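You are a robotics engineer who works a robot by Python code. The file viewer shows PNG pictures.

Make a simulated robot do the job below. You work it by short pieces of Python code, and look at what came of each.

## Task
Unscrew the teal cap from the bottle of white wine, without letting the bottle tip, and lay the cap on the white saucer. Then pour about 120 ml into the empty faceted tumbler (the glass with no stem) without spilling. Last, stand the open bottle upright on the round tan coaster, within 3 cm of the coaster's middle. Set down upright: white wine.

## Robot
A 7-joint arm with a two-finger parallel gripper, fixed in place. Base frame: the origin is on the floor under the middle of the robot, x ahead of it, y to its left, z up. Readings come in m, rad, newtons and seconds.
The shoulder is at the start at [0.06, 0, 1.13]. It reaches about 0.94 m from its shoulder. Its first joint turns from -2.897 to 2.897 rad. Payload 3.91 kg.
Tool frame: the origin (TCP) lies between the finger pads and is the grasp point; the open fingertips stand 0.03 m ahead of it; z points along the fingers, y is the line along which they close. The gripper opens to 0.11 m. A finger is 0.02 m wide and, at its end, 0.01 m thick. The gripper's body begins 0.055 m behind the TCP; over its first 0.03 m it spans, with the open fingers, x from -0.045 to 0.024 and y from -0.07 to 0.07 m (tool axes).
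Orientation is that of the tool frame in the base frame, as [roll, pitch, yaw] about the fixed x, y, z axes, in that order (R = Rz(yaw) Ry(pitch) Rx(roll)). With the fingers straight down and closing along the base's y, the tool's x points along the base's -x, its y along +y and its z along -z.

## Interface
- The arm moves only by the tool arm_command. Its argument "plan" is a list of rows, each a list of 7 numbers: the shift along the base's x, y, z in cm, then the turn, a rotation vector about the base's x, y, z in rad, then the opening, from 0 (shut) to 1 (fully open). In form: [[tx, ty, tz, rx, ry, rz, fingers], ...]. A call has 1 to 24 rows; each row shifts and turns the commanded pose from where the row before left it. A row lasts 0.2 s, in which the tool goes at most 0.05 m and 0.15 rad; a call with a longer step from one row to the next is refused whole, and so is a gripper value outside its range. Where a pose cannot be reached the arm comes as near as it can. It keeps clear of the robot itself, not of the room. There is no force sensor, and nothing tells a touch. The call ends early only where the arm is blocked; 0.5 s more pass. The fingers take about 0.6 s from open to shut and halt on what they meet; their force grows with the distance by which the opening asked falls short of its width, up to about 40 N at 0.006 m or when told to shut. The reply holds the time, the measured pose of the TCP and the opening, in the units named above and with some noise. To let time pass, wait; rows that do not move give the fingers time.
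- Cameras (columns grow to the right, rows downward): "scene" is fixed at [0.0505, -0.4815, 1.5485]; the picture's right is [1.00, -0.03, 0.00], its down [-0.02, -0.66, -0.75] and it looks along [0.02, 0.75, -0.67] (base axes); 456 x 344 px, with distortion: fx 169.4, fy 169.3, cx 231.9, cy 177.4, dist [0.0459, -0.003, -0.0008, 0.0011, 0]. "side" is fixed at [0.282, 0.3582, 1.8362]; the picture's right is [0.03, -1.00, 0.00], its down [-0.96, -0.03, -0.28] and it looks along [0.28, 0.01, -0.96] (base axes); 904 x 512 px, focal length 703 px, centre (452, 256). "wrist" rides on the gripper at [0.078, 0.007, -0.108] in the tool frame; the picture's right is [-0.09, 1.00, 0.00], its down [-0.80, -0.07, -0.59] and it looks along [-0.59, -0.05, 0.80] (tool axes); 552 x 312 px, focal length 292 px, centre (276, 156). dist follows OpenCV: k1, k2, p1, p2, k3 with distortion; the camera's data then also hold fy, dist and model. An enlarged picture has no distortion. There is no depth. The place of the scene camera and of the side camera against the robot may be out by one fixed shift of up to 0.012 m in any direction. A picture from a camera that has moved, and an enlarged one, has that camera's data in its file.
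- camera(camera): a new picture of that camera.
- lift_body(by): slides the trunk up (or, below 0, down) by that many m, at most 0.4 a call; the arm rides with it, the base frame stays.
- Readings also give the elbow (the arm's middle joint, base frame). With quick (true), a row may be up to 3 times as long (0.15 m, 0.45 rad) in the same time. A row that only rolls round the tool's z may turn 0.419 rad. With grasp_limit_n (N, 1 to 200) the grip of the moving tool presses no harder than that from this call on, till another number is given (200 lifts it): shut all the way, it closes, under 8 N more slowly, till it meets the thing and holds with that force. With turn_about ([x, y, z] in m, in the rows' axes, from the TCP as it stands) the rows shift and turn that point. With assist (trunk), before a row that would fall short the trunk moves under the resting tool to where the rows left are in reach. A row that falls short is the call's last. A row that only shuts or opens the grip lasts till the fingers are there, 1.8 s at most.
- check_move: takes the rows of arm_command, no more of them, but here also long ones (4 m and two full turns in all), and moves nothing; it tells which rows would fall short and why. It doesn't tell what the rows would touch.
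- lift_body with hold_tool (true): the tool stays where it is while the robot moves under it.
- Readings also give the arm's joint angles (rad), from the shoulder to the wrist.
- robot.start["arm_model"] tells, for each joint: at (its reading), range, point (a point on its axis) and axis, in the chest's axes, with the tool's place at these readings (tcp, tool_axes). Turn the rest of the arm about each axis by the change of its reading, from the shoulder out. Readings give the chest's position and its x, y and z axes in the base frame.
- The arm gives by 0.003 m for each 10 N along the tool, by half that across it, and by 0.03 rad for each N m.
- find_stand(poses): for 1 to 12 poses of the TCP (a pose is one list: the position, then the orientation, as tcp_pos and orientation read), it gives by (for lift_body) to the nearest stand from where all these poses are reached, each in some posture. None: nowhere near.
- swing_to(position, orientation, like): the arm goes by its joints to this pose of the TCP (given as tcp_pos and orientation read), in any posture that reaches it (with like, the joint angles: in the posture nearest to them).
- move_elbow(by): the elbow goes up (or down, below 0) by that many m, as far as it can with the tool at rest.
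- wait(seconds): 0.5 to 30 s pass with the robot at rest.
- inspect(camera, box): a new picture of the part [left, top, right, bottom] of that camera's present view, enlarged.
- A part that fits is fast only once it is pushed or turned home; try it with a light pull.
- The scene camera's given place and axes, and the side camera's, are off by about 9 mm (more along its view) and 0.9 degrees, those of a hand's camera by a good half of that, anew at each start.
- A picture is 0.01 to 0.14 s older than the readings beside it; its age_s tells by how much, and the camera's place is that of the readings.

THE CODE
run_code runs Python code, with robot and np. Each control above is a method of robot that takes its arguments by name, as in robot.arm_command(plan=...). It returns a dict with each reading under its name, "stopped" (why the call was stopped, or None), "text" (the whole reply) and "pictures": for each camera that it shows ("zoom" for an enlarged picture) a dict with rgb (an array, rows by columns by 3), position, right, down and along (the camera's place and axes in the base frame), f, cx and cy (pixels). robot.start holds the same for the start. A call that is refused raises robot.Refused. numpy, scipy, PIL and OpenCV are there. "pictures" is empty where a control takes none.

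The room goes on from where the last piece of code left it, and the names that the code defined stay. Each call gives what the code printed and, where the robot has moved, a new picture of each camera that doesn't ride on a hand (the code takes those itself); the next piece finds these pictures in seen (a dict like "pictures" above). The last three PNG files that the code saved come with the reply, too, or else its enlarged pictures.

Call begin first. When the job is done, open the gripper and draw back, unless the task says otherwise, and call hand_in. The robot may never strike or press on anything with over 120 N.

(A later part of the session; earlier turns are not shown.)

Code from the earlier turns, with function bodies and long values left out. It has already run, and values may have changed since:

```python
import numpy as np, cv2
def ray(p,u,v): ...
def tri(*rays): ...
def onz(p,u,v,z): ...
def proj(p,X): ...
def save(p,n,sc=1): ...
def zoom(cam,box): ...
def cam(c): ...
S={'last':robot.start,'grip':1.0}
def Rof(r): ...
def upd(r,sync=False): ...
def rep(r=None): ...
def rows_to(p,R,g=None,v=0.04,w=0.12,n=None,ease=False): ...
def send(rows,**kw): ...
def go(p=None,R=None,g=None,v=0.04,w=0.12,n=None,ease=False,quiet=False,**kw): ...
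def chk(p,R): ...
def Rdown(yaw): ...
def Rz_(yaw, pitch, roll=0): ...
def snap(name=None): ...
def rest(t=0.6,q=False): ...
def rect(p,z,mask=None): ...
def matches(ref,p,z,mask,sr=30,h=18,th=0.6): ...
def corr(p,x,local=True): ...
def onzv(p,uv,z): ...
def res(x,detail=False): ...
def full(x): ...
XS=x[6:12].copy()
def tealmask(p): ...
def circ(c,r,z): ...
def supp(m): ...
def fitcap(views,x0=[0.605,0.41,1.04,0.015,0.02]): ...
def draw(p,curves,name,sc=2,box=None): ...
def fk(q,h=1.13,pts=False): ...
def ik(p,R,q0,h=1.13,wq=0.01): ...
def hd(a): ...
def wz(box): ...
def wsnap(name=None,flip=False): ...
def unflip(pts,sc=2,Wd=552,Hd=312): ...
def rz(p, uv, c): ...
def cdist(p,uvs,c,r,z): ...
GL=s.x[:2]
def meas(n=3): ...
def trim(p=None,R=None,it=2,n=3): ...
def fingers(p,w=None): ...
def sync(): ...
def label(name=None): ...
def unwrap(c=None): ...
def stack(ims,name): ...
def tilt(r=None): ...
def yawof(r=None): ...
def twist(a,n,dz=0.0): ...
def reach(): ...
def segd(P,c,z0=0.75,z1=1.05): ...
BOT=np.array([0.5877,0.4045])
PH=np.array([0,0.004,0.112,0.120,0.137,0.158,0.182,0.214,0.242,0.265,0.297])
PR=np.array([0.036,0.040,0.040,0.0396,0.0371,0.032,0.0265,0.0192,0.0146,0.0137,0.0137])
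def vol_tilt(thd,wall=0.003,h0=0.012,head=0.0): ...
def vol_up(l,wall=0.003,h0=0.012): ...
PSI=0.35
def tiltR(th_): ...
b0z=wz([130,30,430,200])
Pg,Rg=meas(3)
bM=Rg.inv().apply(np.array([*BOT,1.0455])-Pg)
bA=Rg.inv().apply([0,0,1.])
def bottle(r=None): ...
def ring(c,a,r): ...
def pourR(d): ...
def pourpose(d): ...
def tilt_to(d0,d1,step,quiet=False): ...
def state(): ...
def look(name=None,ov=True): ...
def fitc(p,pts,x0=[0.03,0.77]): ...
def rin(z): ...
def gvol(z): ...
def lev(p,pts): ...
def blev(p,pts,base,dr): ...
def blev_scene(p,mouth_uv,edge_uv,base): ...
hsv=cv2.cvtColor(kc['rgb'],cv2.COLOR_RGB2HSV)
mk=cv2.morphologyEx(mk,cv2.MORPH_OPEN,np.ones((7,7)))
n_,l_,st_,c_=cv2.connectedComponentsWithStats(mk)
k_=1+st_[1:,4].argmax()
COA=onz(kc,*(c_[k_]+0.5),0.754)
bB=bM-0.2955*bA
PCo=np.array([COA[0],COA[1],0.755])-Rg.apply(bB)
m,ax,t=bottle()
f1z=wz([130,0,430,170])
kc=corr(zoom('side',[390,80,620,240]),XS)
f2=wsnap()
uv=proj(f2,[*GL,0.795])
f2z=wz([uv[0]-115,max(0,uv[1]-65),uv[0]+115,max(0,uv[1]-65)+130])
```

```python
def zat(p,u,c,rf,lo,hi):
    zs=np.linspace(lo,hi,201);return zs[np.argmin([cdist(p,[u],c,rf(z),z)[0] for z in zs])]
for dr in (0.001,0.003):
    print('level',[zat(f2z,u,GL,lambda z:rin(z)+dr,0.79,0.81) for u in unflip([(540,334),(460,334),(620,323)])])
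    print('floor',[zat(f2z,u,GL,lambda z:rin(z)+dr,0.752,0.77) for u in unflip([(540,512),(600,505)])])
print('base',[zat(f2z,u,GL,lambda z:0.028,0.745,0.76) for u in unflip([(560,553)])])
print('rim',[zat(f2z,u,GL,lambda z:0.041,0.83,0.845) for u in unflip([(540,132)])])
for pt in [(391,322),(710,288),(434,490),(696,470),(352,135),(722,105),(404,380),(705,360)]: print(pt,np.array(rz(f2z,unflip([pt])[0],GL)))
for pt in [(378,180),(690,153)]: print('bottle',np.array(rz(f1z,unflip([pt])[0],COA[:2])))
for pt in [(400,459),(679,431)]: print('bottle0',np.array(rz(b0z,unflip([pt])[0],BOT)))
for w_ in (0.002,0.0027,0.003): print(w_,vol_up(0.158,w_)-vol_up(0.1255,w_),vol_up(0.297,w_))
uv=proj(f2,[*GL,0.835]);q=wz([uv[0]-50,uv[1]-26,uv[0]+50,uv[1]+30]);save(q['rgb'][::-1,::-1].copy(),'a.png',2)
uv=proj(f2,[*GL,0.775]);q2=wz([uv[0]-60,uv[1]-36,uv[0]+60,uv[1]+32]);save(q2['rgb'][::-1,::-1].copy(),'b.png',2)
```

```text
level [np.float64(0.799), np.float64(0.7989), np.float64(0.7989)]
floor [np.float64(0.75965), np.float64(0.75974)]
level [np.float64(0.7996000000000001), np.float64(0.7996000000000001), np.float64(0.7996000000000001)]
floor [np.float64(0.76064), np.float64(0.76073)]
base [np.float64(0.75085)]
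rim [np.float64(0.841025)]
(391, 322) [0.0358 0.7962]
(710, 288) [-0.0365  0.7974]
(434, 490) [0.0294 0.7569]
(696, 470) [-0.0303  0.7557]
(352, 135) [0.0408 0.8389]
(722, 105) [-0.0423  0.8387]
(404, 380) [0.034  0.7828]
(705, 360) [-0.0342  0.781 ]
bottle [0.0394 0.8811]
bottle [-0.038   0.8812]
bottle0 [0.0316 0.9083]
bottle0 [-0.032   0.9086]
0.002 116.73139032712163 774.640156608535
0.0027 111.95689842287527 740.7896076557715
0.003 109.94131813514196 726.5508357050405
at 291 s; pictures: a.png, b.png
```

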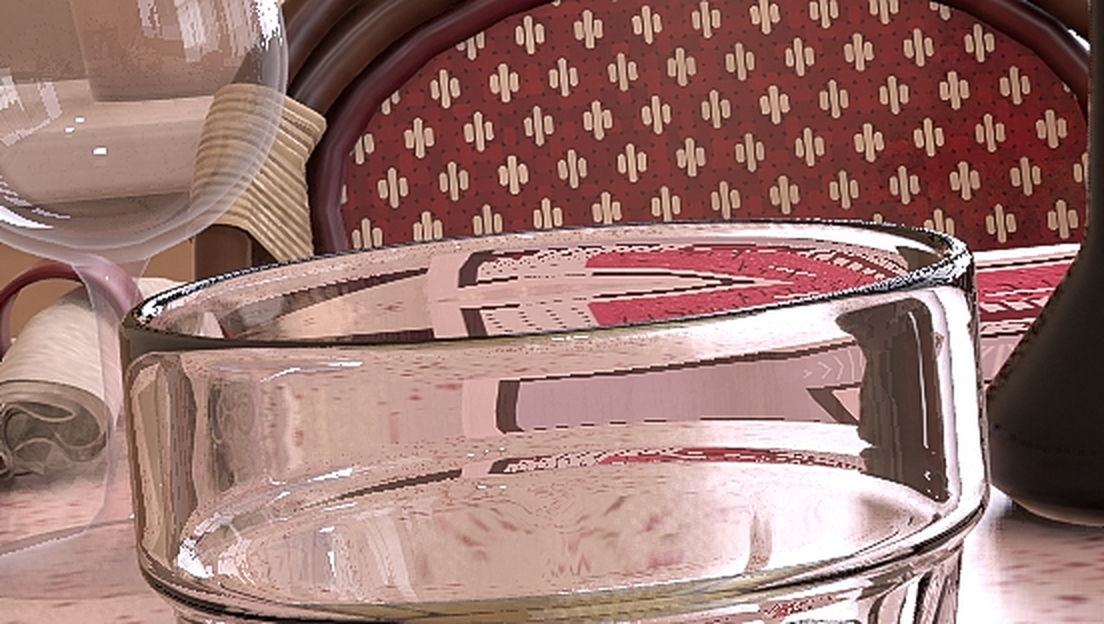

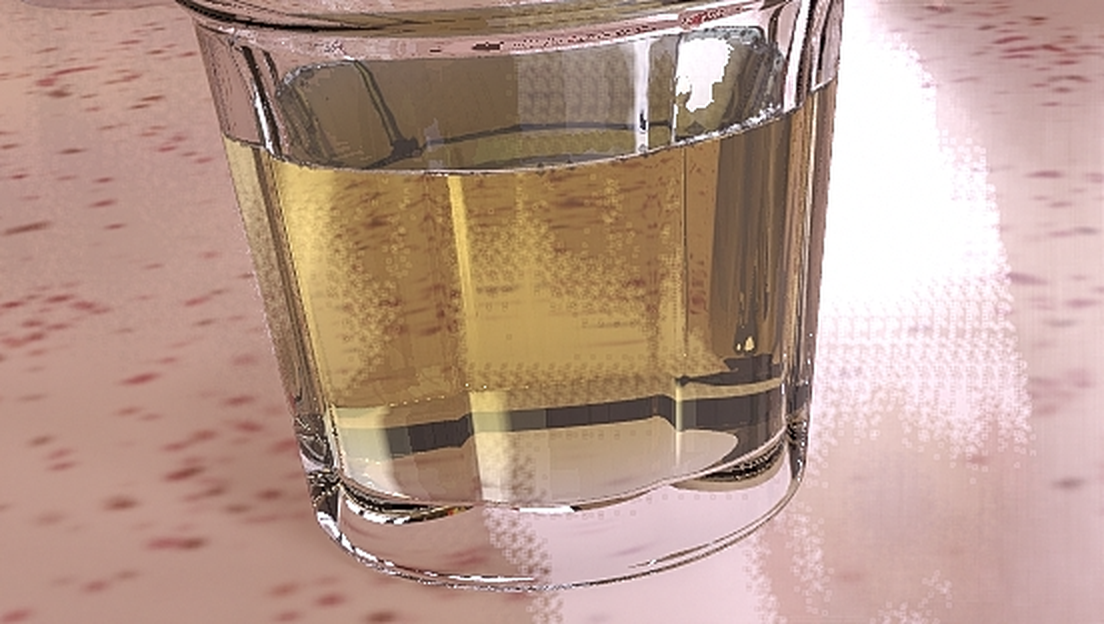

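```python
go([0.40,0.30,1.05],Rz_(0.6,0.9),v=0.03,ease=True)
go([0.44,0.12,1.12],Rz_(0.3,1.1),v=0.03,ease=True);rest(2.0)
save(zoom('side',[250,70,560,350]),'a.png',1.4)
save(zoom('scene',[270,120,370,205]),'b.png',2)
```

```text
t 293.7 pos [0.4016, 0.3002, 1.0481] err mm [ 1.6  0.2 -1.9] rot err [ 0.    -0.003 -0.   ] w 0.1098 q [-1.005, -0.096, -0.22, 2.157, 2.819, -0.433, -2.714] stop None
t 296.1 pos [0.4394, 0.1213, 1.1217] err mm [-0.6  1.3  1.7] rot err [-0.001 -0.003 -0.   ] w 0.1098 q [-1.66, -0.499, -0.923, 1.997, 2.477, -1.073, -2.519] stop None
t 298.1 pos [0.4392, 0.1217, 1.1217] err mm [-0.8  1.7  1.7] rot err [-0.001 -0.003  0.001] w 0.1098 q [-1.658, -0.497, -0.922, 1.998, 2.477, -1.073, -2.519] stop None
at 298 s; pictures: scene, side, a.png, b.png
```

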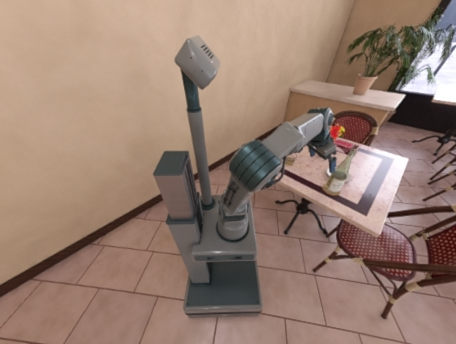

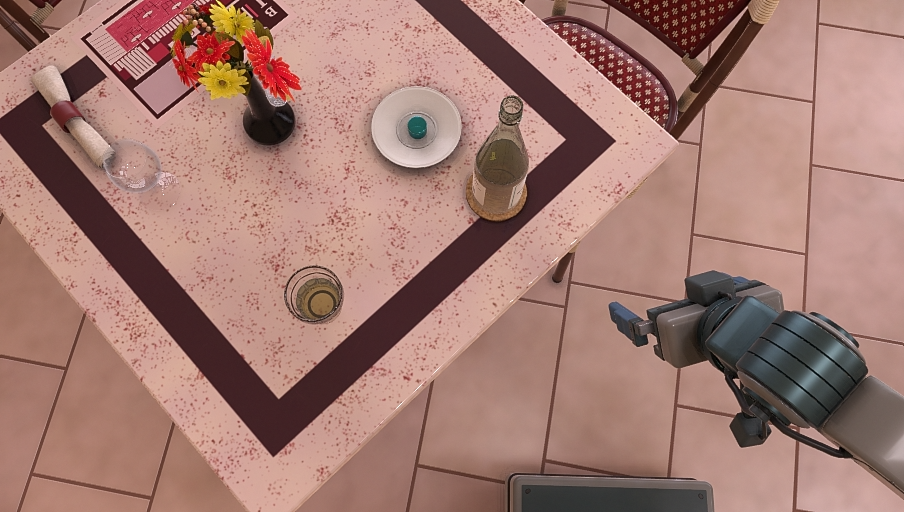

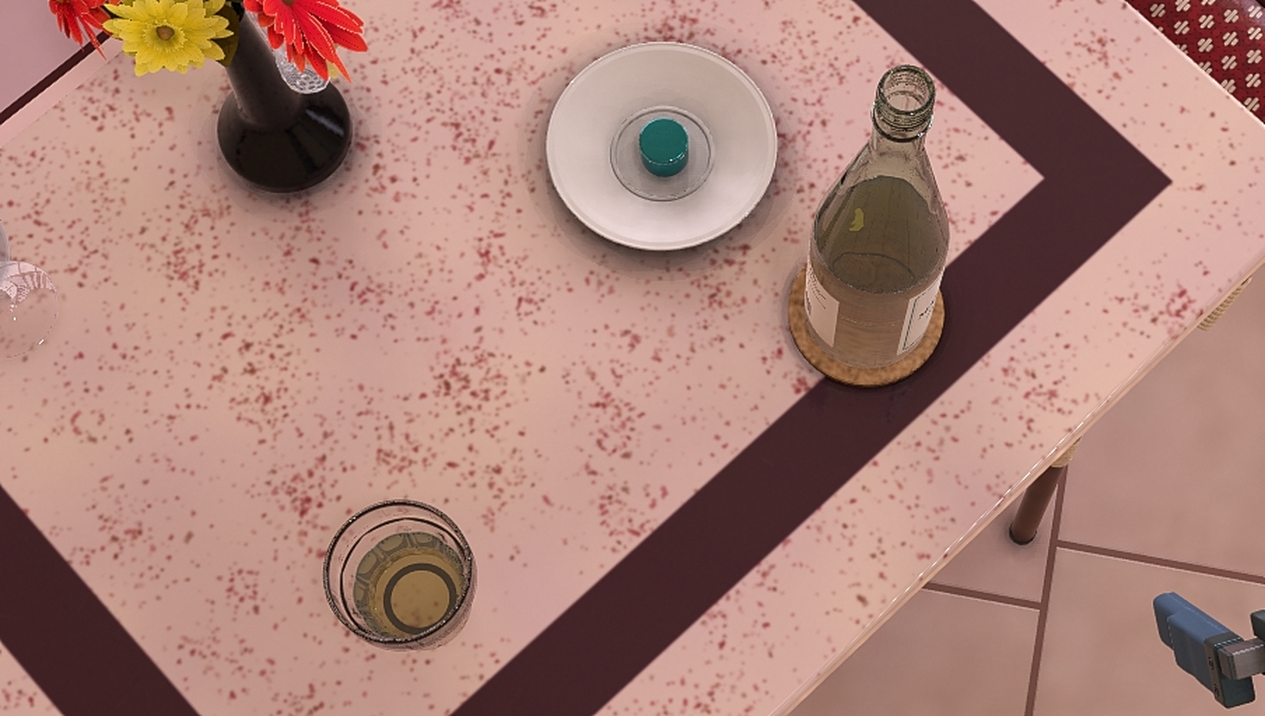

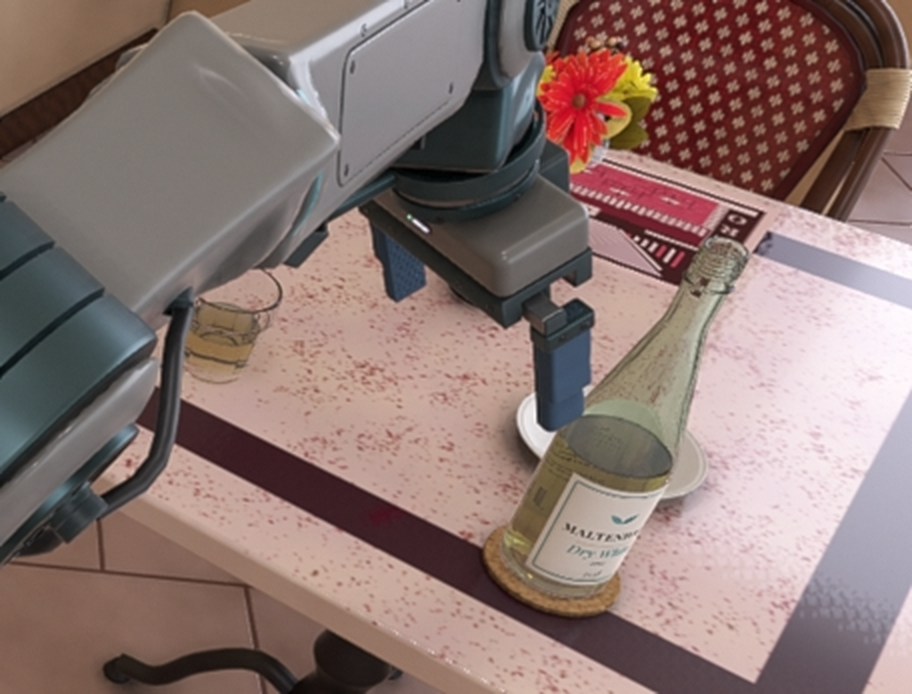

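Request:
hand_in()

```text
Handed in.
```

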